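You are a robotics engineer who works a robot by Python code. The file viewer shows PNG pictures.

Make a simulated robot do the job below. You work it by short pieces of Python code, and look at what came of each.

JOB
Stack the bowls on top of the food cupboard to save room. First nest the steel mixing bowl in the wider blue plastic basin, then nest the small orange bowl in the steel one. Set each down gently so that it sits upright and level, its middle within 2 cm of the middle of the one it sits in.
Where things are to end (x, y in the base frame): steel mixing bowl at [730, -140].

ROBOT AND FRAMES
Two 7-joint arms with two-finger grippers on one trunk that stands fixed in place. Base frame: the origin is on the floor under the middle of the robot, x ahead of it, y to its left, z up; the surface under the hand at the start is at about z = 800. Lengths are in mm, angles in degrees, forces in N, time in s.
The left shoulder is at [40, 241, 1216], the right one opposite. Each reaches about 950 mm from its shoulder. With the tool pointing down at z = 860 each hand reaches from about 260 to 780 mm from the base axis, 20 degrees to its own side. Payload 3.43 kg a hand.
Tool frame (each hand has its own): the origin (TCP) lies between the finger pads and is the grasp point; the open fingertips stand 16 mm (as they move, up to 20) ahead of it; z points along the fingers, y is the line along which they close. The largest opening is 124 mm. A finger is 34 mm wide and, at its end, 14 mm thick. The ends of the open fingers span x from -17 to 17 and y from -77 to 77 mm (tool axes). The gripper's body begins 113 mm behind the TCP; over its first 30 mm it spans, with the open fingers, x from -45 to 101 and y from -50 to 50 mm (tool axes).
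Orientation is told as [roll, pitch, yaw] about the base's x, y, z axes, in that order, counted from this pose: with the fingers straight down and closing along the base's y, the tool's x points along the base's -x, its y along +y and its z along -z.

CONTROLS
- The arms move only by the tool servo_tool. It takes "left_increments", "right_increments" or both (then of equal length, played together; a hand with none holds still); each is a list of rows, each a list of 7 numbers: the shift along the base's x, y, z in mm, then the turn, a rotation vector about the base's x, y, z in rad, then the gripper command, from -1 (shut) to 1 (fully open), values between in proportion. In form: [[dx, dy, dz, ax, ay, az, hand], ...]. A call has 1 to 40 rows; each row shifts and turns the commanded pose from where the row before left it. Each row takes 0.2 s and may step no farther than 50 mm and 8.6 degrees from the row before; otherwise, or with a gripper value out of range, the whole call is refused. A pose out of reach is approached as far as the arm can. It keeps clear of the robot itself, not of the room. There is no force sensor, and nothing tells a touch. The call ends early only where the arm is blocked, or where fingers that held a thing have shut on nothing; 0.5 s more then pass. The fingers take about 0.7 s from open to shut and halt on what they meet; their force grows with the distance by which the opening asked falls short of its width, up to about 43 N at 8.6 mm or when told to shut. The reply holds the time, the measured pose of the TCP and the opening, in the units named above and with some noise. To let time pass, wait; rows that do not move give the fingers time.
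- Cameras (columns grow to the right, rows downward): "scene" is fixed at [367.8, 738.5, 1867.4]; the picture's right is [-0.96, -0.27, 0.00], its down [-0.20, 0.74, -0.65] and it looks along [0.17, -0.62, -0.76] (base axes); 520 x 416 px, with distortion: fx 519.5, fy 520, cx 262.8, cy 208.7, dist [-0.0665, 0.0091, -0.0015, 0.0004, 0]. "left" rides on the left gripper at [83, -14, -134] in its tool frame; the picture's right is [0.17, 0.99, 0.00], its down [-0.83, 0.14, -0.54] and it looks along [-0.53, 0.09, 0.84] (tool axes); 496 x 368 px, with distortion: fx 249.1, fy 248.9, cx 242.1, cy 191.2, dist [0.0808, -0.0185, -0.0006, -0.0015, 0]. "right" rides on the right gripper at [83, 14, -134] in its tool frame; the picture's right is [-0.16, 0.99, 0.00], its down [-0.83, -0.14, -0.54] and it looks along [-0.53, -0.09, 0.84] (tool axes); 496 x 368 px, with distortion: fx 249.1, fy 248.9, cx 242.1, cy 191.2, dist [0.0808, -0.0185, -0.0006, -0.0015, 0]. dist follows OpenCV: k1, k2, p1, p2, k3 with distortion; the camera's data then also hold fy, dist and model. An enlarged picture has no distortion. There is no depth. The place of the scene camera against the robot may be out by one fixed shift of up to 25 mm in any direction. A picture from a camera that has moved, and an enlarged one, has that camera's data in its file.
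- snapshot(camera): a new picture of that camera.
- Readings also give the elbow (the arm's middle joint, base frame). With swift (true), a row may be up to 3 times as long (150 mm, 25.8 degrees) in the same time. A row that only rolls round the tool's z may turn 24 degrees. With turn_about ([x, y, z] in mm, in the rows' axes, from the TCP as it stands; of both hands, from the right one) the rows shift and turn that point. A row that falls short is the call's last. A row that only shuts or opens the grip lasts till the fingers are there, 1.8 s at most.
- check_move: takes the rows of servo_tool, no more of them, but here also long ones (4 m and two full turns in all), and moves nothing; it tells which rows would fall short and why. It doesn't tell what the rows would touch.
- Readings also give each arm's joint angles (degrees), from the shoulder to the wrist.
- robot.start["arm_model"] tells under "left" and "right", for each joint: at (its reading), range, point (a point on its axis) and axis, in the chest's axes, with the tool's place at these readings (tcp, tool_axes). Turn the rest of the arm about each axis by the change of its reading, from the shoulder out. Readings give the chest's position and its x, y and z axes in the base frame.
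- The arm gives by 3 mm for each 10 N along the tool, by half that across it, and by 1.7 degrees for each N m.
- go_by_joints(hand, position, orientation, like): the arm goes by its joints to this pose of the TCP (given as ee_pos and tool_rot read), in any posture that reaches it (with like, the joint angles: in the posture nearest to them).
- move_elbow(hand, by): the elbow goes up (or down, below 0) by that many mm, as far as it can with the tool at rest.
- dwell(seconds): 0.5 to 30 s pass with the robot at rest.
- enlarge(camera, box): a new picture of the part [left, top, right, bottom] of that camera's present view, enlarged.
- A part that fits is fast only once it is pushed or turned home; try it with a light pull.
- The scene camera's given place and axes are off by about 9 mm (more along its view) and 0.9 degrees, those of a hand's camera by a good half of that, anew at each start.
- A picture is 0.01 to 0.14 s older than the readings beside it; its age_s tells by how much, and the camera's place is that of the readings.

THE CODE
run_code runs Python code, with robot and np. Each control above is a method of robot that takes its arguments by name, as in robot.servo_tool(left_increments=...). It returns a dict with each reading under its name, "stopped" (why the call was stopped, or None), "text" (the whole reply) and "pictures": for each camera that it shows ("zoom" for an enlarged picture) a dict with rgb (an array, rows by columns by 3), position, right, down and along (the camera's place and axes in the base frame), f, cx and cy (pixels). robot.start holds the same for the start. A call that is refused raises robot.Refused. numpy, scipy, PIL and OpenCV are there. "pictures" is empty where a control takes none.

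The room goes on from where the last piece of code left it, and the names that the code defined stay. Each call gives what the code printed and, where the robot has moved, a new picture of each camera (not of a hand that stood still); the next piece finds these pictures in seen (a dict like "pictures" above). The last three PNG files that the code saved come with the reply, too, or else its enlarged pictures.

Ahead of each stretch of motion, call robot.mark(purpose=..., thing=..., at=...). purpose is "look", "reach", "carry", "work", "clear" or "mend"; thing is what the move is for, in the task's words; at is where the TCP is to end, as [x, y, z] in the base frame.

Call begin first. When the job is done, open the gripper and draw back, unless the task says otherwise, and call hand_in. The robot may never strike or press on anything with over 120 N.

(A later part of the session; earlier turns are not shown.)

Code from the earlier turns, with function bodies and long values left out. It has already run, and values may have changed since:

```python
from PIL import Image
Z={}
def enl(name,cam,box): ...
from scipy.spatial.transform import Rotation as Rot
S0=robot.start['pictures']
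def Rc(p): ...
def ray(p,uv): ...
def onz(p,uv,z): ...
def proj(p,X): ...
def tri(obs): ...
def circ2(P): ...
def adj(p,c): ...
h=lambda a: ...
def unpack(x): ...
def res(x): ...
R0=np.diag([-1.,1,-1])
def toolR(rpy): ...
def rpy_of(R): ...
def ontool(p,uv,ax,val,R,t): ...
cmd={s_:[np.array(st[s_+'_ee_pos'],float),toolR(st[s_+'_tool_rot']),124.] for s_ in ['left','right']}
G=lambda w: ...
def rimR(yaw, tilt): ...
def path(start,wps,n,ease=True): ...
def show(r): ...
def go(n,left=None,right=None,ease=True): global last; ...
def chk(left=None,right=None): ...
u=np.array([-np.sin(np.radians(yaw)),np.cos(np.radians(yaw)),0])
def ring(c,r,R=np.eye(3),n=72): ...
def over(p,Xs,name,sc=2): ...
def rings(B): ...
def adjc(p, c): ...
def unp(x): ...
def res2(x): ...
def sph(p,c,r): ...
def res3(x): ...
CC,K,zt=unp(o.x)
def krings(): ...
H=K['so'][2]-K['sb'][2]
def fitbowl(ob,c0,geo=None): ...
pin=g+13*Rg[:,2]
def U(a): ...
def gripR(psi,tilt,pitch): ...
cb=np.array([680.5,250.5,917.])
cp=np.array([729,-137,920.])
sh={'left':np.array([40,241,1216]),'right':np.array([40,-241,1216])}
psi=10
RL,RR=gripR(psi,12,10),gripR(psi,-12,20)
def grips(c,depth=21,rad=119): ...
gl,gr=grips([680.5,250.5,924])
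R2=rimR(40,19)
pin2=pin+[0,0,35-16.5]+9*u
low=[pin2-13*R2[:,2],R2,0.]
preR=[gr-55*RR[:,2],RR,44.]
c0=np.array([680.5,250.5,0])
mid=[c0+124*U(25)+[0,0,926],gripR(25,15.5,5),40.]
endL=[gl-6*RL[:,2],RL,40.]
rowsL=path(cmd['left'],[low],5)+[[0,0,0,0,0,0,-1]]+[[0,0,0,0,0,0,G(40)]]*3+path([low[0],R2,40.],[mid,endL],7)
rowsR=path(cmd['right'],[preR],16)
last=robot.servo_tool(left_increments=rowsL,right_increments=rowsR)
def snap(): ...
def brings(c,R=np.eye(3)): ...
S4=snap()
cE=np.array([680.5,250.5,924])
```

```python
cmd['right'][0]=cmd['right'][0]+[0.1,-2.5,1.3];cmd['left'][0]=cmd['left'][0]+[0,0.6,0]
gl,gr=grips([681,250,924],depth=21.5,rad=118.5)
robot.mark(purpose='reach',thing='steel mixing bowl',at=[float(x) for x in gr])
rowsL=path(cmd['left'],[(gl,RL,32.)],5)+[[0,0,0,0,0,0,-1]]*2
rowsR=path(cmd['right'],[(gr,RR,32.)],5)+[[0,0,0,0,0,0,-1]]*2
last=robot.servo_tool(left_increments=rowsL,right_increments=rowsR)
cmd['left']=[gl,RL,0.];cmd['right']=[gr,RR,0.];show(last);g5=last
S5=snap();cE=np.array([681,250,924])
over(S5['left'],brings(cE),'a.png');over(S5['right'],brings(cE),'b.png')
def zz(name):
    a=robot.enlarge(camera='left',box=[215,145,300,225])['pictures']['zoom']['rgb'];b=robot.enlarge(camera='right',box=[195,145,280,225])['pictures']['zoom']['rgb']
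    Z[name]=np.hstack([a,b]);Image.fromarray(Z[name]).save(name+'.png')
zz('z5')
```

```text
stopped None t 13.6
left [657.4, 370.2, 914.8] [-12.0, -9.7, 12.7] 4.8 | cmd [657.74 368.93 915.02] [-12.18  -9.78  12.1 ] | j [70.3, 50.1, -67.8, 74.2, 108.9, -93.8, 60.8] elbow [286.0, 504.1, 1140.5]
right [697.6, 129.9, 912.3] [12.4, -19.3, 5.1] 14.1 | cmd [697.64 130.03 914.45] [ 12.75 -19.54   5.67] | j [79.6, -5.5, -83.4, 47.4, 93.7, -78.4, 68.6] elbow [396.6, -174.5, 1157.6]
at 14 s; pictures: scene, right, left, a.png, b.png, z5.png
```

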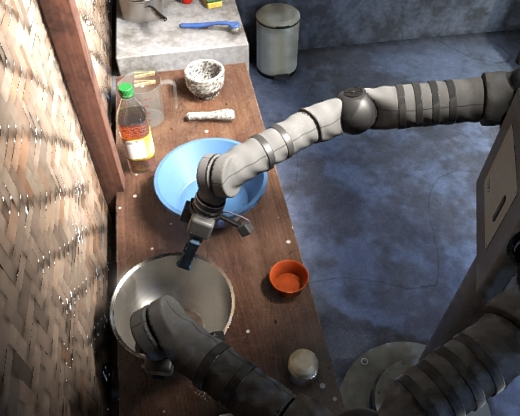

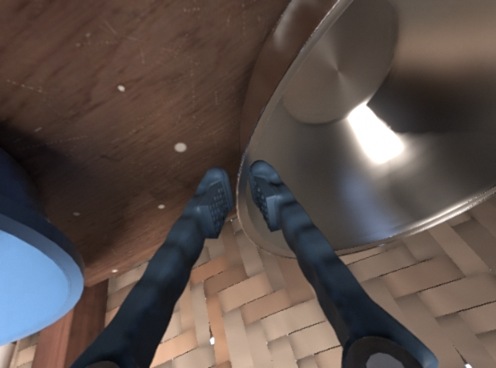

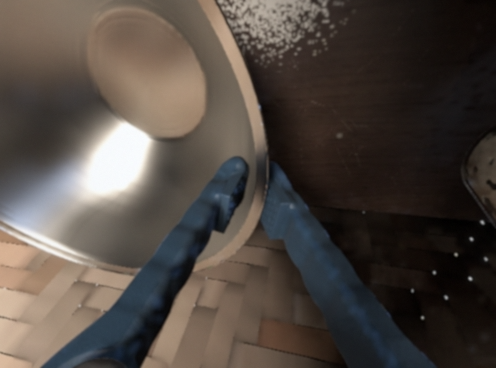

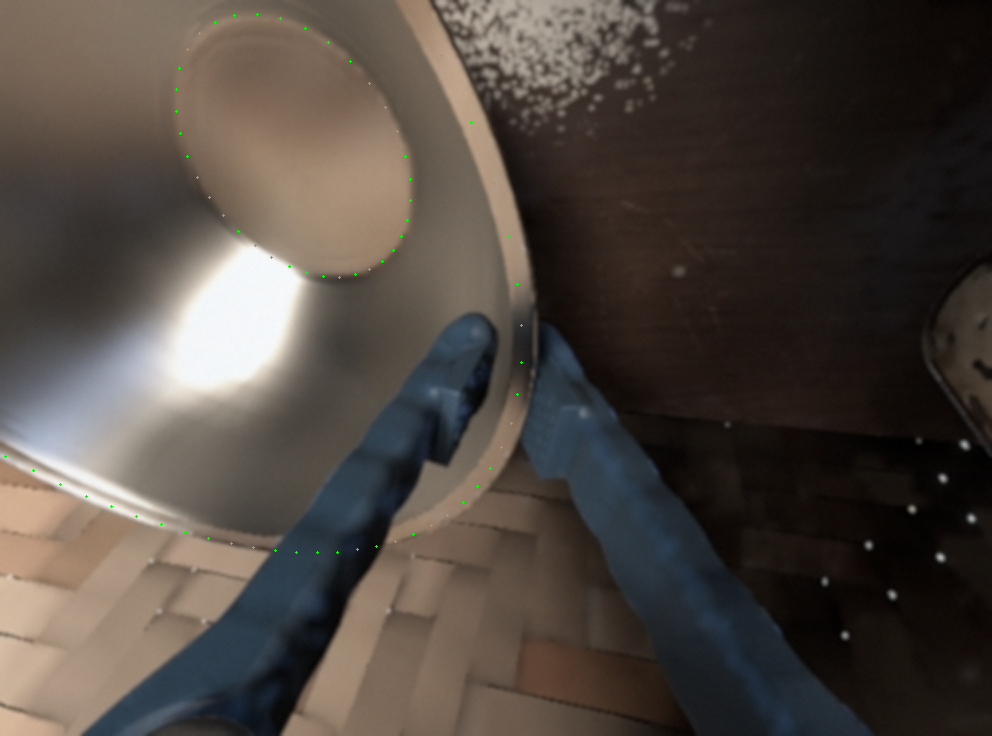

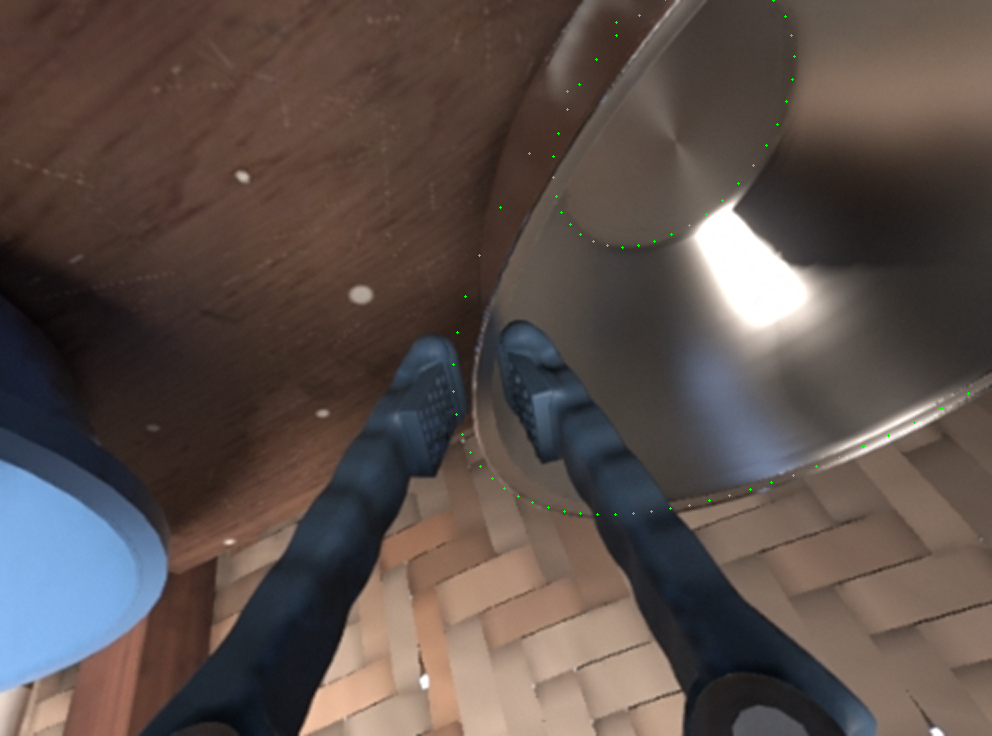

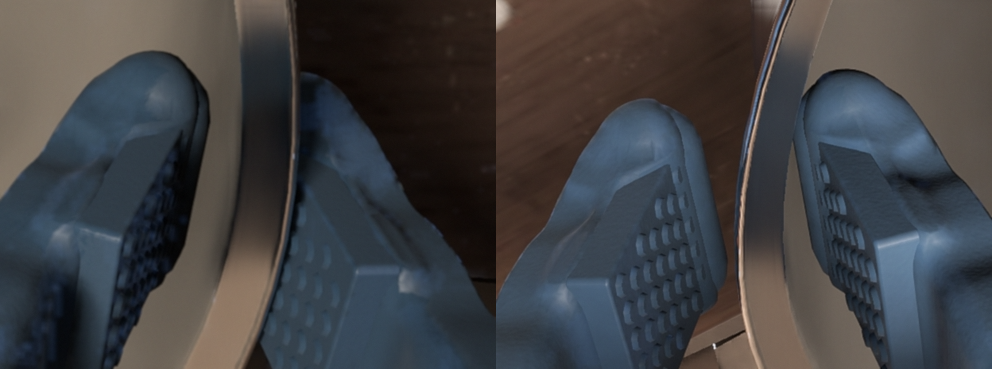

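```python
r=robot.snapshot(camera='right');print(r['text']);print([k for k in r])
ps_=[('right',S0,h((764,326))),('right',S4,h((288,150))),('right',S5,h((242,176))),('right',S0,h((779,393))),('right',S4,h((378,256))),('right',S5,h((361,294))),('left',S0,h((610,329))),('left',S4,h((674,265))),('left',S5,h((679,271)))]
for c_,S,uv in ps_:
    p=adjc(S[c_],CC[c_[0]]) if S is S0 else S[c_];print(c_,onz(p,uv,zt))
obL=[(S5['left'],'o',h([(432,0),(470,75),(503,165),(528,260),(537,340),(522,440),(490,493),(440,530),(395,546),(240,546),(150,524),(70,494),(2,460)])),
(S5['left'],'b',h([(178,100),(195,42),(250,14),(320,38),(385,108),(412,200),(395,256),(340,279),(270,253),(205,182)]))]
obR=[(S5['right'],'o',h([(672,0),(610,88),(550,185),(500,275),(476,350),(474,420),(495,477),(540,506),(590,515),(720,501),(830,464),(920,423),(988,384)]))]
for s_,ob in (('left',obL),('right',obR)):
    c,Rb=fitbowl(ob,cE);Rt=toolR(last[s_+'_tool_rot']);tt=np.array(last[s_+'_ee_pos'])
    a=np.radians(np.linspace(92,108,3)+(180 if s_=='right' else 0))
    print((c+np.c_[122.5*np.cos(a),122.5*np.sin(a),0*a]@Rb.T-tt)@Rt)
zz('z5b')
```

```text
taken
['stopped', 'text', 'taken', 'pictures']
right [[673.35  62.19 799.58]]
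right [[677.01  61.73 799.58]]
right [[675.86  62.76 799.58]]
right [[738.75  94.01 799.58]]
right [[743.99  95.1  799.58]]
right [[742.17  96.44 799.58]]
left [[649.15 432.12 799.58]]
left [[650.33 433.55 799.58]]
left [[649.22 432.76 799.58]]
centre [681.03 254.61 925.68] normal [0.16 1.12] tilt 1.13 rms 1.07
[[-21.52   1.31  -5.33]
 [ -4.8    2.65  -8.62]
 [ 12.02   1.65 -11.48]]
centre [684.46 254.88 924.07] normal [-0.24  0.59] tilt 0.63 rms 0.85
[[  3.81   6.51 -14.08]
 [-12.34   5.57  -8.55]
 [-28.28   6.96  -2.56]]
at 14 s; pictures: z5b.png
```

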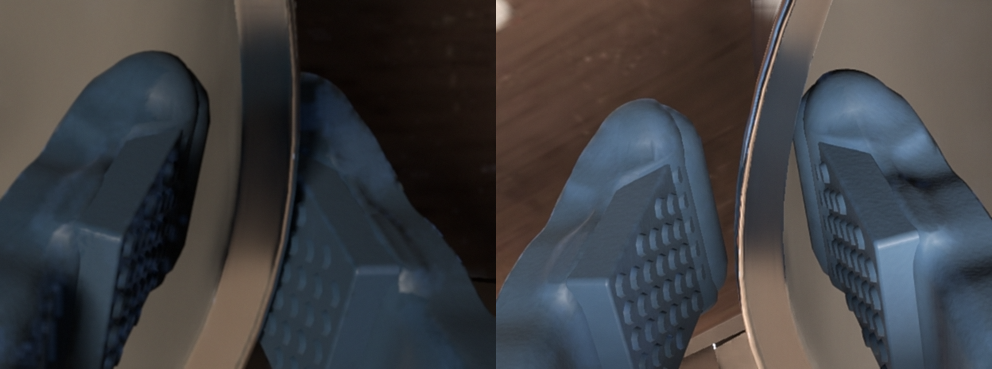

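```python
def both(n,offs,ease=True):
    return go(n,left=[(cmd['left'][0]+o_,cmd['left'][1],cmd['left'][2]) for o_ in offs],right=[(cmd['right'][0]+o_,cmd['right'][1],cmd['right'][2]) for o_ in offs],ease=ease)
D=np.array([729,-137.5,0])-[682.5,254.7,0]
robot.mark(purpose='carry',thing='steel mixing bowl',at=[float(x) for x in gl+D+[0,0,3]])
both(5,[np.array([0,0,22.])])
S6=snap()
Image.fromarray(np.vstack([np.hstack([S5['left']['rgb'],S5['right']['rgb']]),np.hstack([S6['left']['rgb'],S6['right']['rgb']])])).save('a.png')
zz('z6')
```

```text
stopped None t 15.0
left [658.1, 371.2, 934.4] [-12.0, -9.7, 12.8] 4.8 | cmd [657.74 368.93 937.02] [-12.18  -9.78  12.1 ] | j [72.3, 50.5, -67.8, 74.8, 110.7, -96.3, 62.4] elbow [283.2, 504.2, 1149.7]
right [697.8, 128.6, 933.4] [12.2, -19.4, 5.2] 14.1 | cmd [697.64 130.03 936.45] [ 12.75 -19.54   5.67] | j [81.2, -5.4, -82.5, 48.2, 95.0, -80.8, 69.8] elbow [399.2, -176.6, 1166.0]
at 15 s; pictures: scene, right, left, a.png, z6.png
```

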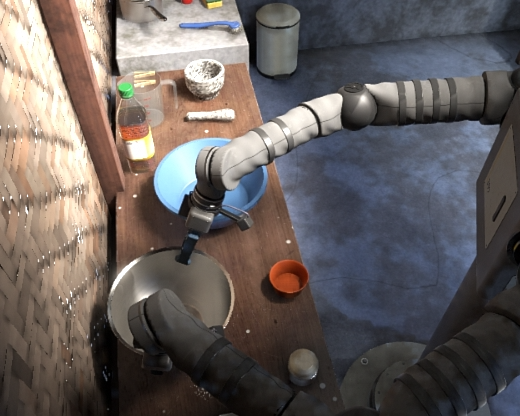

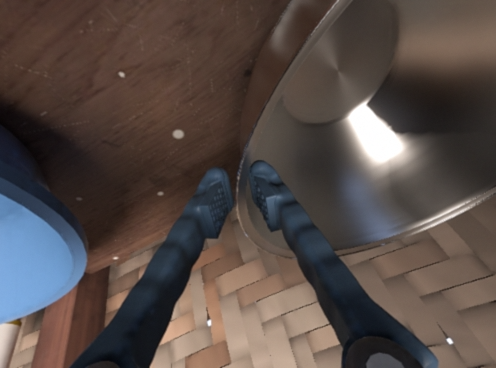

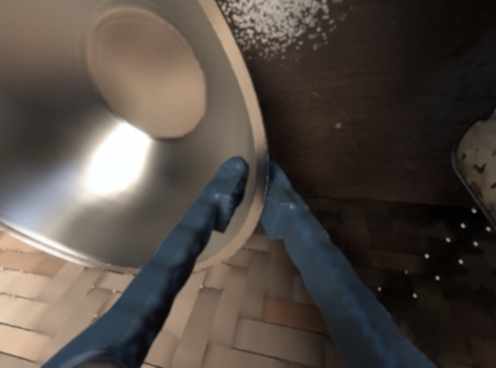

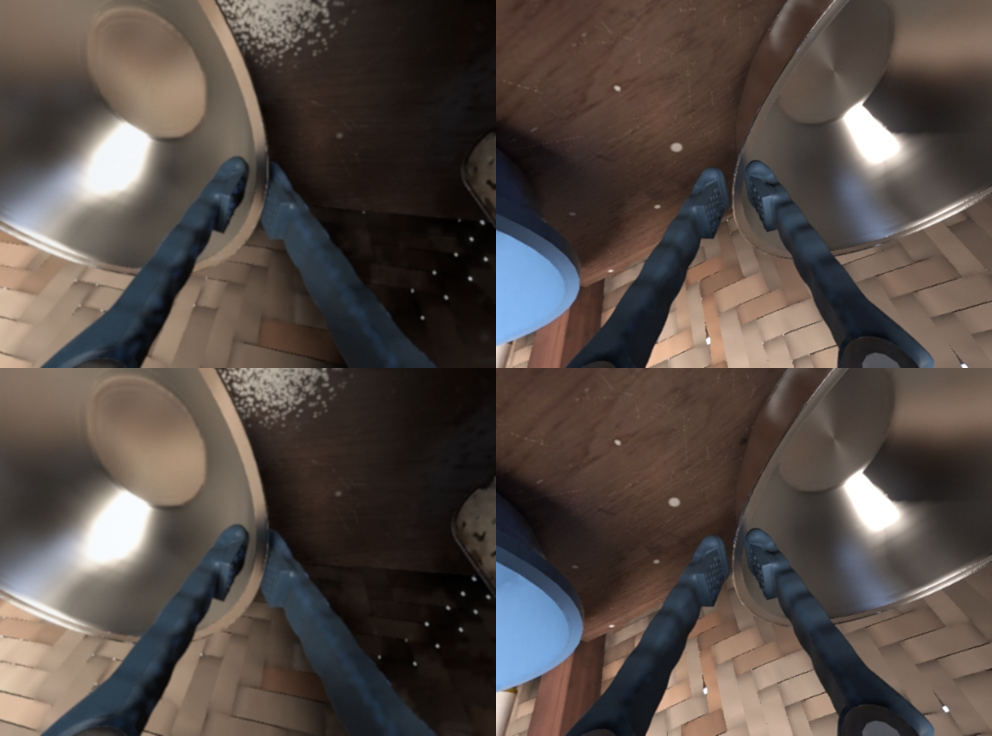

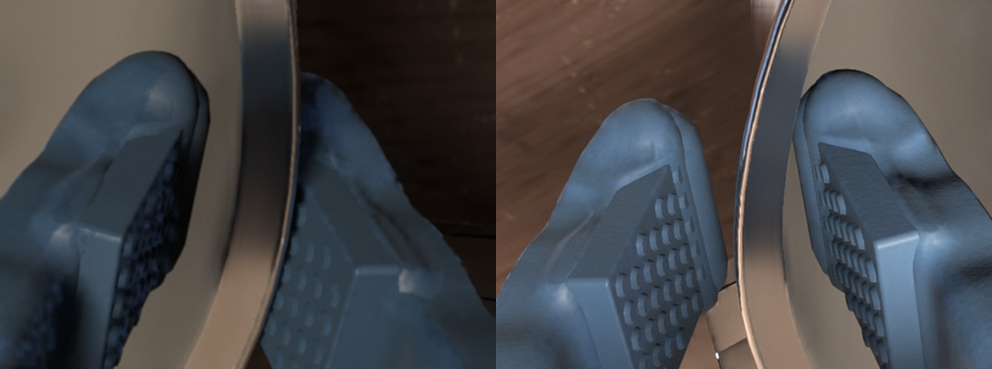

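```python
offs=[f*D+[0,0,z] for f,z in ((0.05,45),(0.24,100),(0.5,116),(0.86,108),(1.0,62))]
both(22,offs)
S7=snap();cN=np.array([682.5,254.7,924.8])+np.mean([np.array(last[s_+'_ee_pos'])-g5[s_+'_ee_pos'] for s_ in ('left','right')],0);print(cN)
X=brings(cN)+[ring(K['bo'][:3],K['bo'][3]),ring(K['bi'][:3],K['bi'][3])]
over(S7['left'],X,'a.png');over(S7['right'],X,'b.png')
p=adjc(robot.enlarge(camera='scene',box=[130,100,290,240])['pictures']['zoom'],CC['s']);over(p,X,'c.png')
```

```text
stopped None t 19.8
left [704.3, -21.5, 998.3] [-12.1, -9.6, 12.7] 4.8 | cmd [704.24 -23.27 999.02] [-12.18  -9.78  12.1 ] | j [85.9, 4.9, -76.9, 53.4, 107.2, -99.1, 89.6] elbow [406.0, 242.6, 1197.6]
right [744.4, -262.5, 995.6] [12.2, -19.3, 5.4] 13.8 | cmd [ 744.14 -262.17  998.45] [ 12.75 -19.54   5.67] | j [80.7, 34.5, -69.4, 60.6, 109.0, -92.5, 43.5] elbow [357.4, -427.8, 1176.2]
[ 729.35 -137.35 1008.2 ]
at 20 s; pictures: scene, right, left, a.png, b.png, c.png
```

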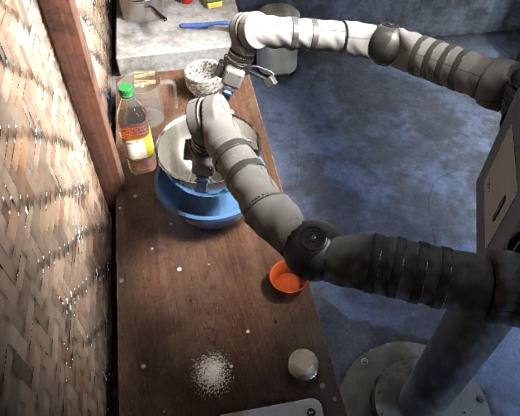

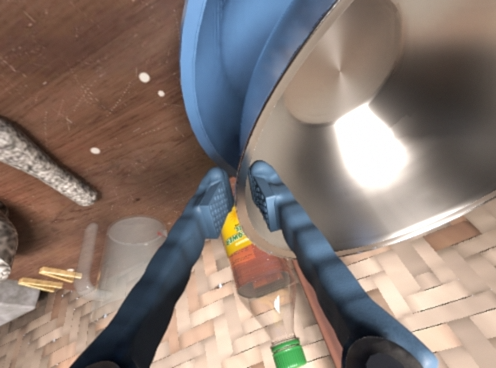

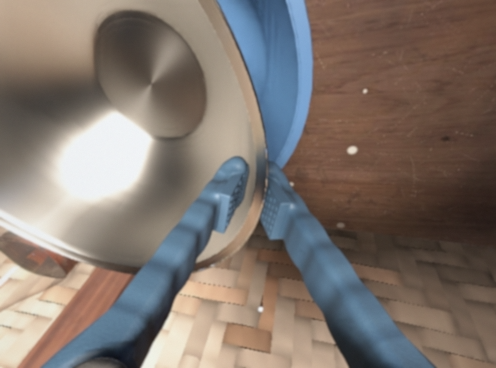

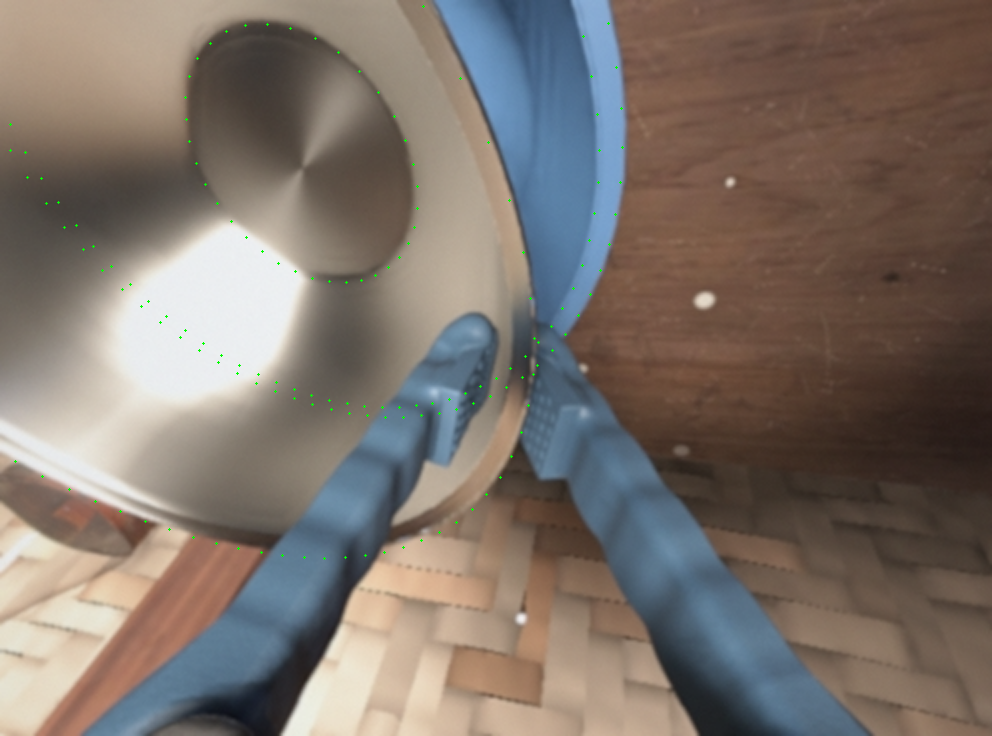

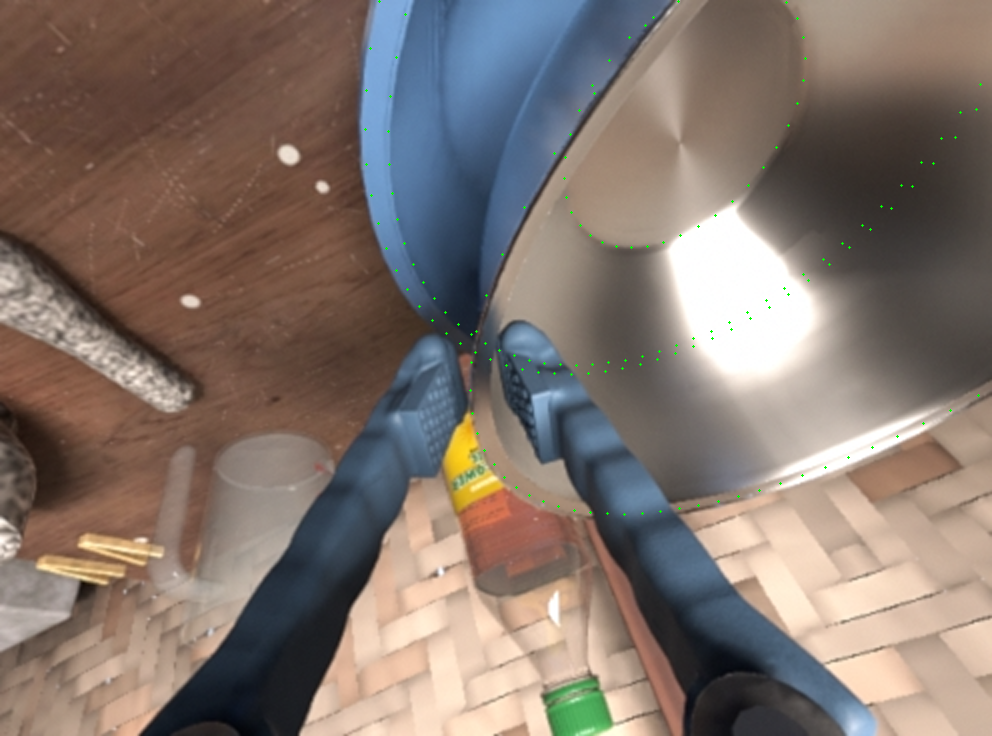

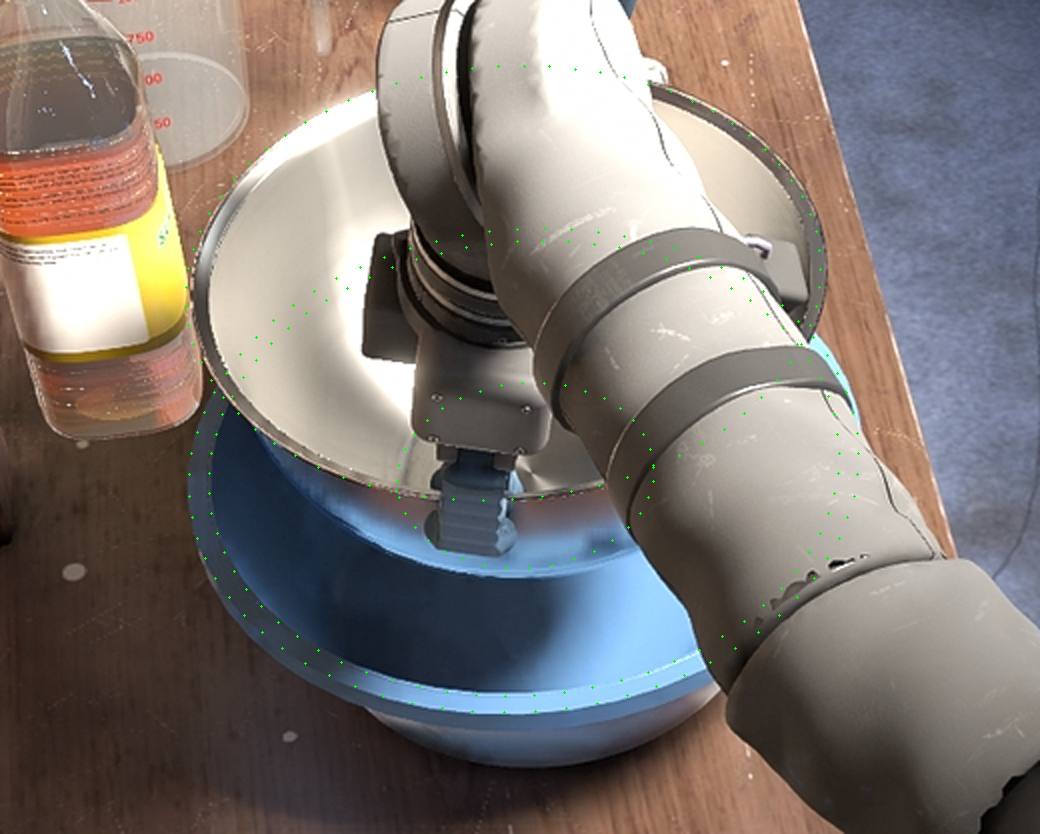

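```python
obL=[(S7['left'],'o',h([(436,0),(474,82),(505,170),(528,260),(536,340),(522,437),(488,493),(440,528),(395,545),(240,546),(150,522),(70,490),(2,452)])),
(S7['left'],'b',h([(188,100),(205,45),(260,20),(330,43),(388,105),(414,195),(398,253),(342,277),(275,255),(210,182)]))]
obR=[(S7['right'],'o',h([(674,0),(610,88),(548,185),(499,275),(475,350),(473,420),(495,478),(540,508),(590,517),(720,505),(830,469),(920,429),(988,391)]))]
fitbowl(obL,cN);fitbowl(obR,cN);c,Rb=fitbowl(obL+obR,cN)
bc=np.array([728.7,-137,899.7]);n_=U(psi);tvec=np.array([n_[1],-n_[0],0])
M={s_:(np.array(last[s_+'_ee_pos']),toolR(last[s_+'_tool_rot'])) for s_ in ('left','right')}
def sd_basin(P):
    r=np.hypot(*(P-bc)[:,:2].T)-137;z=P[:,2]-bc[2];a=np.radians(23)
    d1=-r*np.cos(a)+z*np.sin(a);s_=r*np.sin(a)+z*np.cos(a)
    return np.where(r>0,np.where(z>0,z,np.maximum(z,d1)),np.where(s_>0,np.hypot(r,z),np.maximum(d1,np.minimum(z,0))))
def fclear(s_,t,R,w):
    sg=1 if s_=='left' else -1
    box=np.array([[x,sg*(w/2+y),z] for x in np.linspace(-17,17,5) for y in np.linspace(0,14,8) for z in np.linspace(-10,20,16)])
    cap=np.array([[x,sg*(w/2+7.3),12.5] for x in (-9.5,0,9.5)])
    return round(sd_basin(t+box@R.T).min(),1),round(sd_basin(t+cap@R.T).min()-7.5,1)
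piv=M['left'][0]+13*M['left'][1][:,2]
def land(th,sh_,floor=802.5):
    Q=Rot.from_rotvec(-np.radians(th)*tvec).as_matrix()
    c2=piv+Q@(c-piv);R2=Q@Rb;bot=c2-(H+2)*R2[:,2];lowz=ring(bot,57,R2)[:,2].min()
    T=sh_*n_+[0,0,floor-lowz];return Q,T,c2+T,bot+T
for th in (0,3,4,5):
  for sh_ in (0,-3,-5):
    Q,T,c2,bot=land(th,sh_)
    P={s_:(piv+Q@(M[s_][0]-piv)+T,Q@M[s_][1]) for s_ in M}
    print(th,sh_,'T',T,'rim',c2,'bot',bot,'L',fclear('left',*P['left'],4.8),'L16',fclear('left',*P['left'],16),'R',fclear('right',*P['right'],14),'R30',fclear('right',*P['right'],30))
```

```text
centre [ 726.87 -137.95 1007.37] normal [-0.58 -0.11] tilt 0.59 rms 1.02
centre [ 732.82 -137.5  1008.42] normal [-0.5   0.27] tilt 0.57 rms 0.76
centre [ 727.68 -137.04 1009.66] normal [0.18 0.23] tilt 0.29 rms 2.29
0 0 T [  0.     0.   -83.24] rim [ 727.68 -137.04  926.42] bot [ 727.29 -137.53  802.79] L (np.float64(2.1), np.float64(3.4)) L16 (np.float64(-3.3), np.float64(-2.1)) R (np.float64(-11.4), np.float64(-10.1)) R30 (np.float64(-17.2), np.float64(-14.0))
0 -3 T [  0.52  -2.95 -83.24] rim [ 728.2  -139.99  926.42] bot [ 727.81 -140.49  802.79] L (np.float64(4.9), np.float64(6.2)) L16 (np.float64(-0.6), np.float64(0.7)) R (np.float64(-14.2), np.float64(-12.4)) R30 (np.float64(-17.2), np.float64(-14.0))
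0 -5 T [  0.87  -4.92 -83.24] rim [ 728.55 -141.96  926.42] bot [ 728.16 -142.46  802.79] L (np.float64(6.7), np.float64(8.0)) L16 (np.float64(1.2), np.float64(2.5)) R (np.float64(-15.6), np.float64(-12.4)) R30 (np.float64(-17.2), np.float64(-14.0))
3 0 T [  0.     0.   -86.54] rim [ 727.44 -135.65  929.12] bot [ 728.17 -142.52  805.68] L (np.float64(1.2), np.float64(2.1)) L16 (np.float64(-4.3), np.float64(-3.4)) R (np.float64(-5.4), np.float64(-2.4)) R30 (np.float64(-6.6), np.float64(-3.6))
3 -3 T [  0.52  -2.95 -86.54] rim [ 727.96 -138.6   929.12] bot [ 728.69 -145.47  805.68] L (np.float64(3.9), np.float64(4.9)) L16 (np.float64(-1.6), np.float64(-0.7)) R (np.float64(-5.4), np.float64(-2.4)) R30 (np.float64(-6.6), np.float64(-3.6))
3 -5 T [  0.87  -4.92 -86.54] rim [ 728.31 -140.57  929.12] bot [ 729.03 -147.44  805.68] L (np.float64(5.8), np.float64(6.7)) L16 (np.float64(0.3), np.float64(1.2)) R (np.float64(-5.4), np.float64(-2.4)) R30 (np.float64(-6.6), np.float64(-3.6))
4 0 T [  0.     0.   -87.67] rim [ 727.34 -135.12  929.97] bot [ 728.45 -144.11  806.67] L (np.float64(0.9), np.float64(1.7)) L16 (np.float64(-4.6), np.float64(-3.9)) R (np.float64(-2.0), np.float64(0.9)) R30 (np.float64(-3.1), np.float64(-0.2))
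4 -3 T [  0.52  -2.95 -87.67] rim [ 727.87 -138.07  929.97] bot [ 728.97 -147.06  806.67] L (np.float64(3.6), np.float64(4.4)) L16 (np.float64(-1.9), np.float64(-1.1)) R (np.float64(-2.0), np.float64(0.9)) R30 (np.float64(-3.1), np.float64(-0.2))
4 -5 T [  0.87  -4.92 -87.67] rim [ 728.21 -140.04  929.97] bot [ 729.31 -149.03  806.67] L (np.float64(5.5), np.float64(6.2)) L16 (np.float64(-0.1), np.float64(0.7)) R (np.float64(-2.0), np.float64(0.9)) R30 (np.float64(-3.1), np.float64(-0.2))
5 0 T [  0.     0.   -88.83] rim [ 727.24 -134.55  930.78] bot [ 728.72 -145.66  807.66] L (np.float64(0.6), np.float64(1.2)) L16 (np.float64(-5.0), np.float64(-4.3)) R (np.float64(1.3), np.float64(4.1)) R30 (np.float64(0.4), np.float64(3.2))
5 -3 T [  0.52  -2.95 -88.83] rim [ 727.77 -137.51  930.78] bot [ 729.24 -148.62  807.66] L (np.float64(3.3), np.float64(4.0)) L16 (np.float64(-2.2), np.float64(-1.6)) R (np.float64(1.3), np.float64(4.1)) R30 (np.float64(0.4), np.float64(3.2))
5 -5 T [  0.87  -4.92 -88.83] rim [ 728.11 -139.48  930.78] bot [ 729.59 -150.59  807.66] L (np.float64(5.1), np.float64(5.8)) L16 (np.float64(-0.4), np.float64(0.2)) R (np.float64(1.3), np.float64(4.1)) R30 (np.float64(0.4), np.float64(3.2))
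at 20 s; pictures: none, as the robot has not moved
```

```python
Q,T,c2,bot=land(5,-3);T[2]=-87.5;T[0]=0
W={}
for s_ in M:
    d=piv+Q@(M[s_][0]-piv)+T-M[s_][0]
    W[s_]=[cmd[s_][0]+d,Q@cmd[s_][1],0.]
rows={}
fr=np.array([0,.06,.2,.4,.6,.76,.87,.935,.975,1.0])
for s_ in M:
    d=W[s_][0]-cmd[s_][0];rv=Rot.from_matrix(Q).as_rotvec()
    rows[s_+'_increments']=[[float(x) for x in np.r_[d*f,rv*f,-1]] for f in np.diff(fr)]
last=robot.servo_tool(**rows);cmd.update(W);show(last)
S8=snap();c8=piv+Q@(c-piv)+T-[0,0,1]
X=brings(c8,Q@Rb)+[ring(K['bo'][:3],K['bo'][3]),ring(K['bi'][:3],K['bi'][3])]
over(S8['left'],X,'a.png');over(S8['right'],X,'b.png');zz('z8')
```

```text
stopped None t 22.0
left [704.3, -24.2, 910.9] [-16.9, -9.4, 13.6] 4.8 | cmd [704.05 -25.16 911.25] [-17.25  -9.56  12.95] | j [76.8, 6.9, -76.2, 55.0, 98.4, -86.8, 83.5] elbow [400.2, 255.4, 1138.4]
right [744.0, -264.6, 930.6] [7.1, -19.8, 7.1] 13.8 | cmd [ 743.83 -263.38  931.98] [  7.44 -19.84   7.46] | j [76.6, 34.2, -73.2, 62.0, 101.0, -85.3, 42.4] elbow [353.4, -423.4, 1149.9]
at 22 s; pictures: scene, right, left, a.png, b.png, z8.png
```

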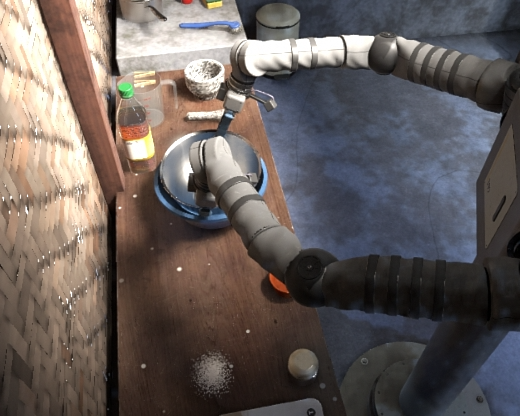

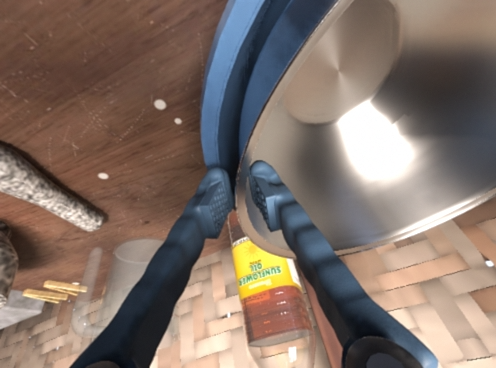

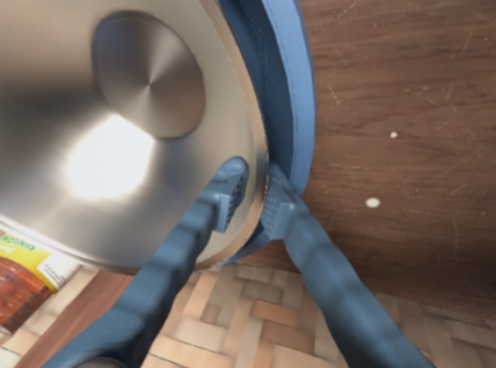

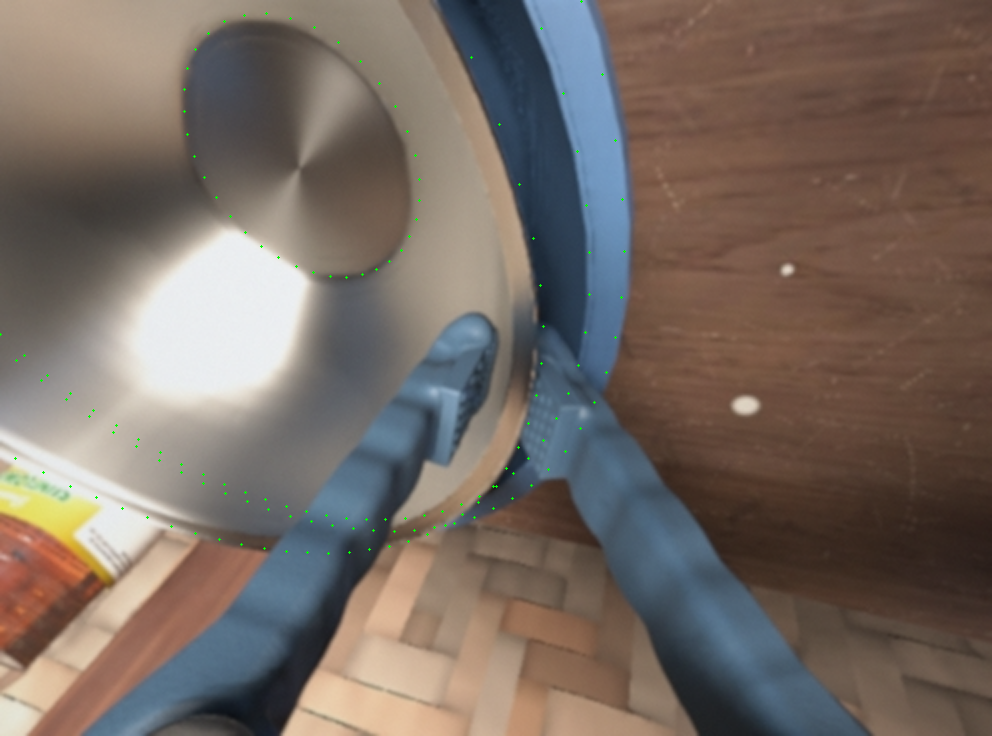

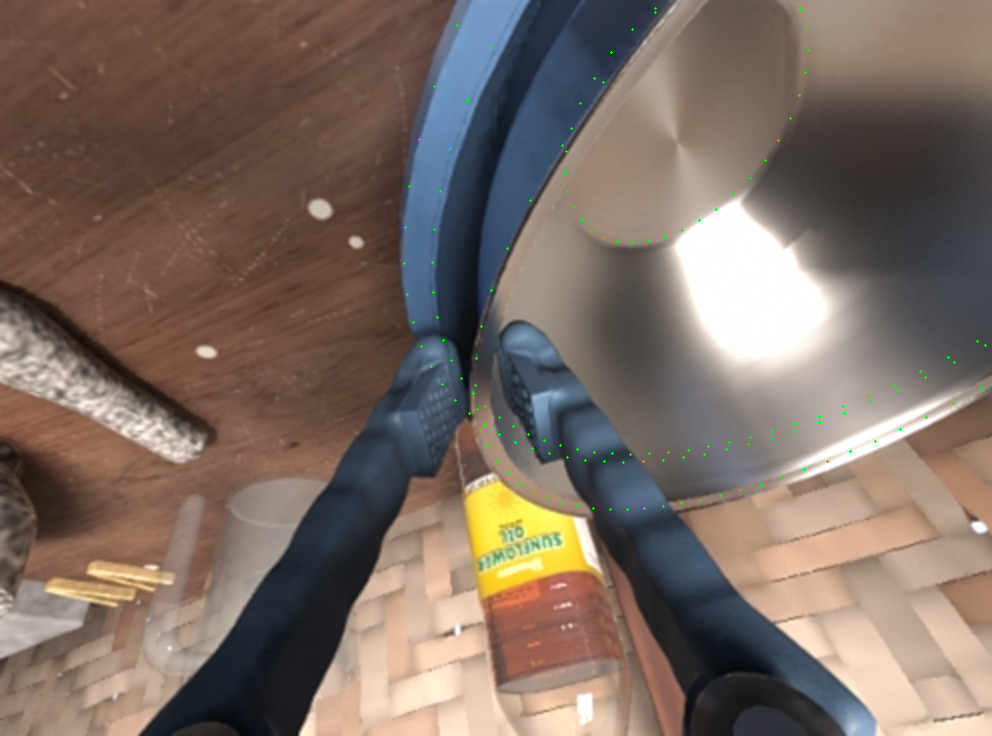

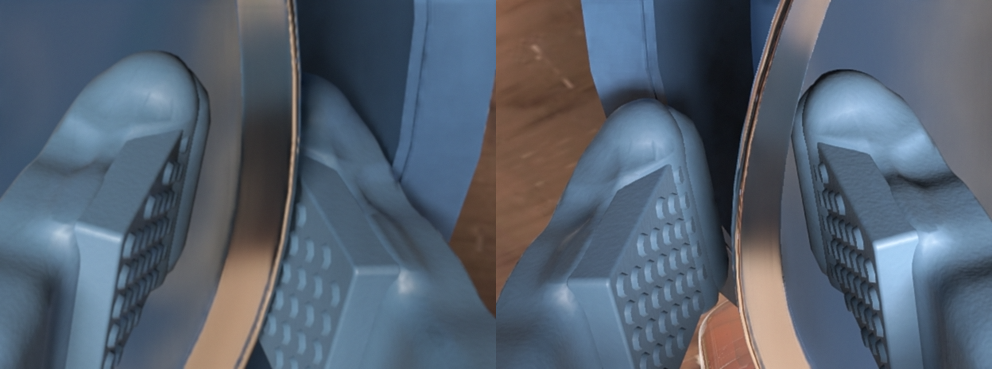

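```python
pv=cmd['left'][0]+13*cmd['left'][1][:,2]
flat=[pv+[0,0,5.3]-2*n_-13*RL[:,2],RL,0.]
upR=[cmd['right'][0]-55*cmd['right'][1][:,2],cmd['right'][1],44.]
z0=[0,0,0,0,0,0]
rowsL=[z0+[-1]]*3+path(cmd['left'],[flat],5)
rowsR=[z0+[G(32)]]*3+path([cmd['right'][0],cmd['right'][1],32.],[upR],5)
last=robot.servo_tool(left_increments=rowsL,right_increments=rowsR);cmd['left']=flat;cmd['right']=upR;show(last)
S9=snap();c9=np.array([729,-142,927.])
X=brings(c9)+[ring(K['bo'][:3],K['bo'][3]),ring(K['bi'][:3],K['bi'][3])]
over(S9['left'],X,'a.png');over(S9['right'],X,'b.png')
p=adjc(robot.enlarge(camera='scene',box=[130,110,290,240])['pictures']['zoom'],CC['s']);over(p,X,'c.png');Z['s9']=p
```

```text
stopped None t 24.6
left [705.3, -26.9, 915.5] [-12.4, -9.6, 12.6] 4.8 | cmd [704.58 -28.19 916.83] [-12.18  -9.78  12.1 ] | j [78.7, 3.6, -77.6, 51.1, 99.3, -91.0, 84.7] elbow [402.7, 233.7, 1148.6]
right [726.8, -269.4, 981.0] [7.5, -19.9, 7.9] 42.4 | cmd [ 726.4  -272.85  983.27] [  7.44 -19.84   7.46] | j [80.0, 38.2, -72.4, 68.8, 105.5, -91.2, 46.6] elbow [340.6, -444.2, 1170.4]
at 25 s; pictures: scene, right, left, a.png, b.png, c.png
```

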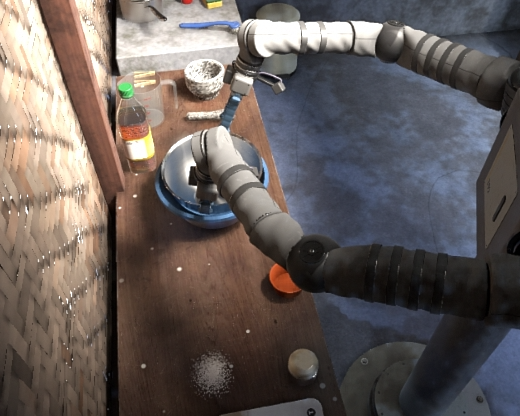

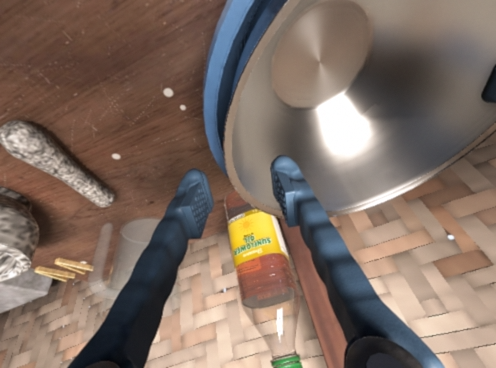

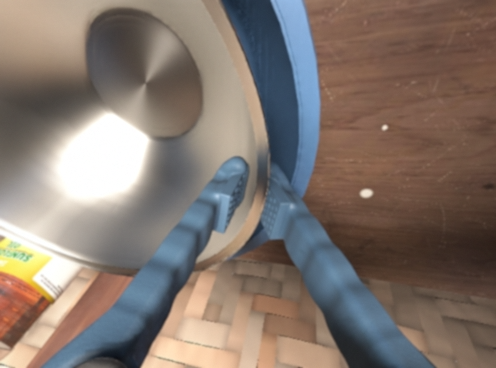

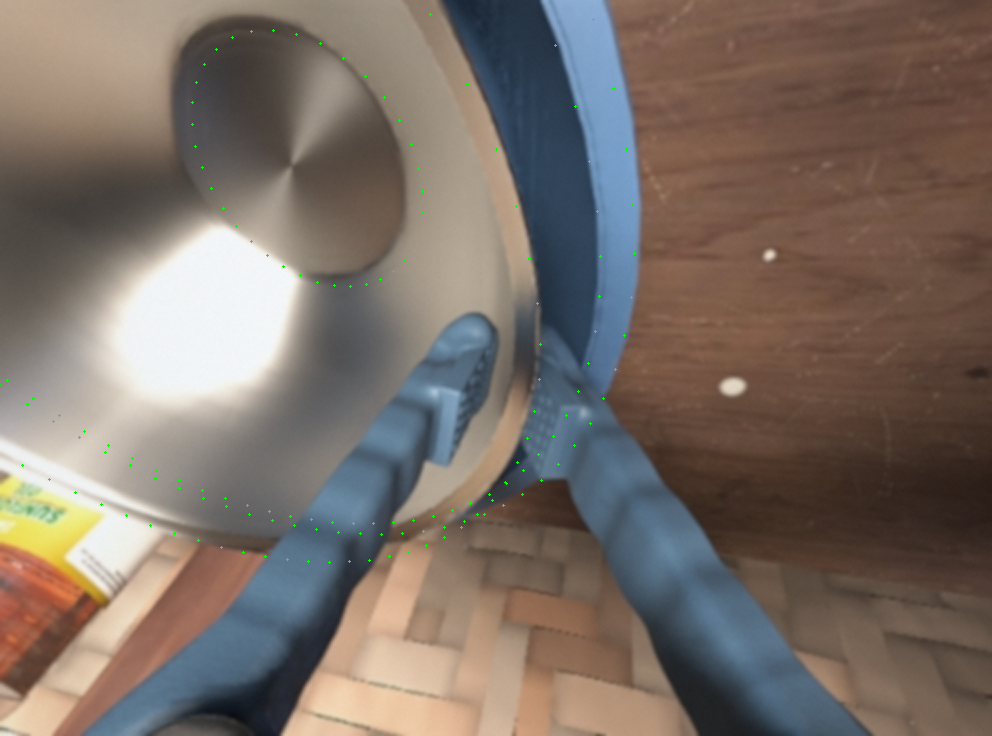

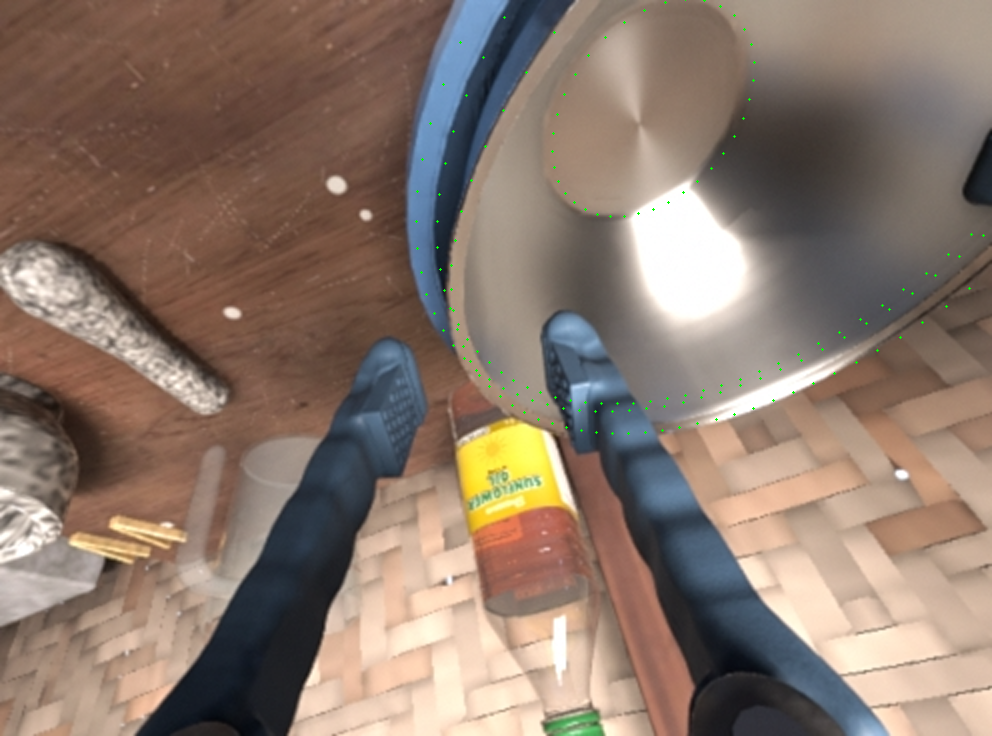

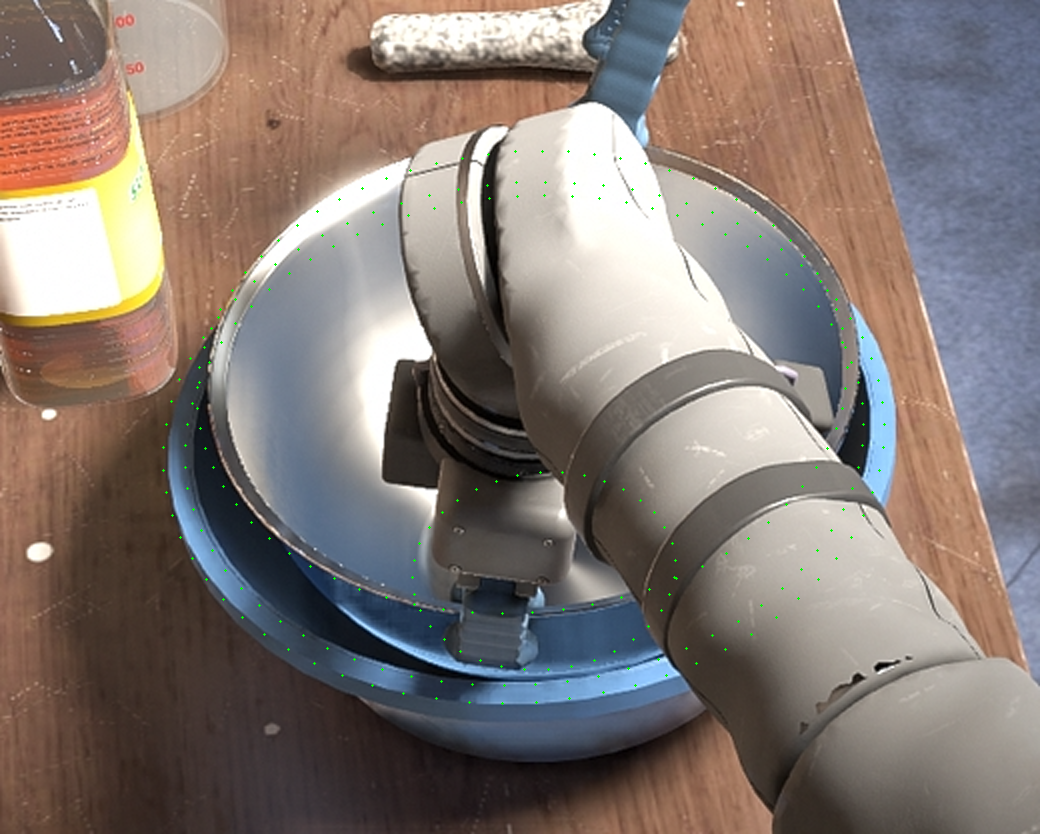

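```python
obL=[(S9['left'],'o',h([(441,0),(478,82),(509,170),(532,260),(539,340),(524,437),(490,493),(440,531),(395,547),(240,549),(150,527),(70,495),(2,460)])),
(S9['left'],'b',h([(173,100),(190,42),(250,15),(320,42),(378,105),(405,195),(390,250),(335,276),(265,255),(198,182)]))]
obR=[(S9['right'],'o',h([(577,0),(525,72),(482,150),(455,225),(447,295),(458,355),(495,403),(550,430),(680,431),(780,404),(870,359),(940,308),(990,262)])),
(S9['right'],'b',h([(545,130),(565,68),(615,17),(670,0),(725,15),(747,70),(730,135),(690,184),(610,217),(562,195)]))]
obS=[(Z['s9'],'o',h([(206,385),(222,310),(280,232),(400,160),(700,165),(780,212),(840,285),(860,360),(848,425),(220,455),(280,540),(370,594),(440,612),(600,608)]))]
for ob in (obL,obR,obS,obL+obR+obS):
    c,Rb=fitbowl(ob,c9);print('   bottom',c-H*Rb[:,2])
P=onz(Z['s9'],h([(170,440),(185,365),(180,520),(235,600),(330,667),(450,699),(560,702),(660,686),(888,490),(896,420),(885,360),(862,308)]),899.7);print('basin',circ2(P))
```

```text
centre [ 726.13 -143.52  928.97] normal [0.09 1.79] tilt 1.8 rms 1.35
   bottom [ 725.93 -147.33  807.41]
centre [ 726.44 -144.4   930.93] normal [-0.47  1.51] tilt 1.59 rms 2.07
   bottom [ 727.44 -147.62  809.35]
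centre [ 723.63 -139.99  933.12] normal [-1.1   2.19] tilt 2.45 rms 0.5
   bottom [ 725.96 -144.65  811.6 ]
centre [ 725.86 -143.69  929.39] normal [-0.28  1.81] tilt 1.83 rms 2.48
   bottom [ 726.46 -147.52  807.83]
basin (np.float64(725.1104864028345), np.float64(-139.27633607731786), np.float64(147.5524220532469), np.float64(1.011407322543821))
at 25 s; pictures: none, as the robot has not moved
```

```python
p1=[cmd['left'][0]-3*n_+[0,0,2.],RL,0.]
upL=[p1[0]-55*RL[:,2],RL,44.]
robot.mark(purpose='clear',thing='steel mixing bowl',at=[float(x) for x in upL[0]])
rowsL=path(cmd['left'],[p1],2)+[z0+[-1]]+[z0+[G(21)]]*3+path([p1[0],RL,21.],[[p1[0]-10*RL[:,2],RL,25.],upL],5)
last=robot.servo_tool(left_increments=rowsL);cmd['left']=upL;show(last)
S10=snap();c10=np.array([726.5,-147.3,927.5])
X=brings(c10)+[ring([726.5,-138,899.7],K['bo'][3]),ring([726.5,-138,899.7],K['bi'][3])]
over(S10['left'],X,'a.png');over(S10['right'],X,'b.png')
```

```text
stopped None t 27.7
left [693.9, -23.3, 971.0] [-12.3, -10.0, 12.3] 44.8 | cmd [693.74 -21.72 971.81] [-12.18  -9.78  12.1 ] | j [82.5, 6.5, -76.5, 57.9, 103.6, -97.3, 90.7] elbow [404.6, 252.1, 1174.1]
right [726.8, -269.8, 981.0] [7.4, -19.9, 7.9] 42.4 | cmd [ 726.4  -272.85  983.27] [  7.44 -19.84   7.46] | j [80.0, 38.2, -72.4, 68.8, 105.6, -91.3, 46.6] elbow [340.6, -444.2, 1170.4]
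at 28 s; pictures: scene, left, a.png, b.png
```

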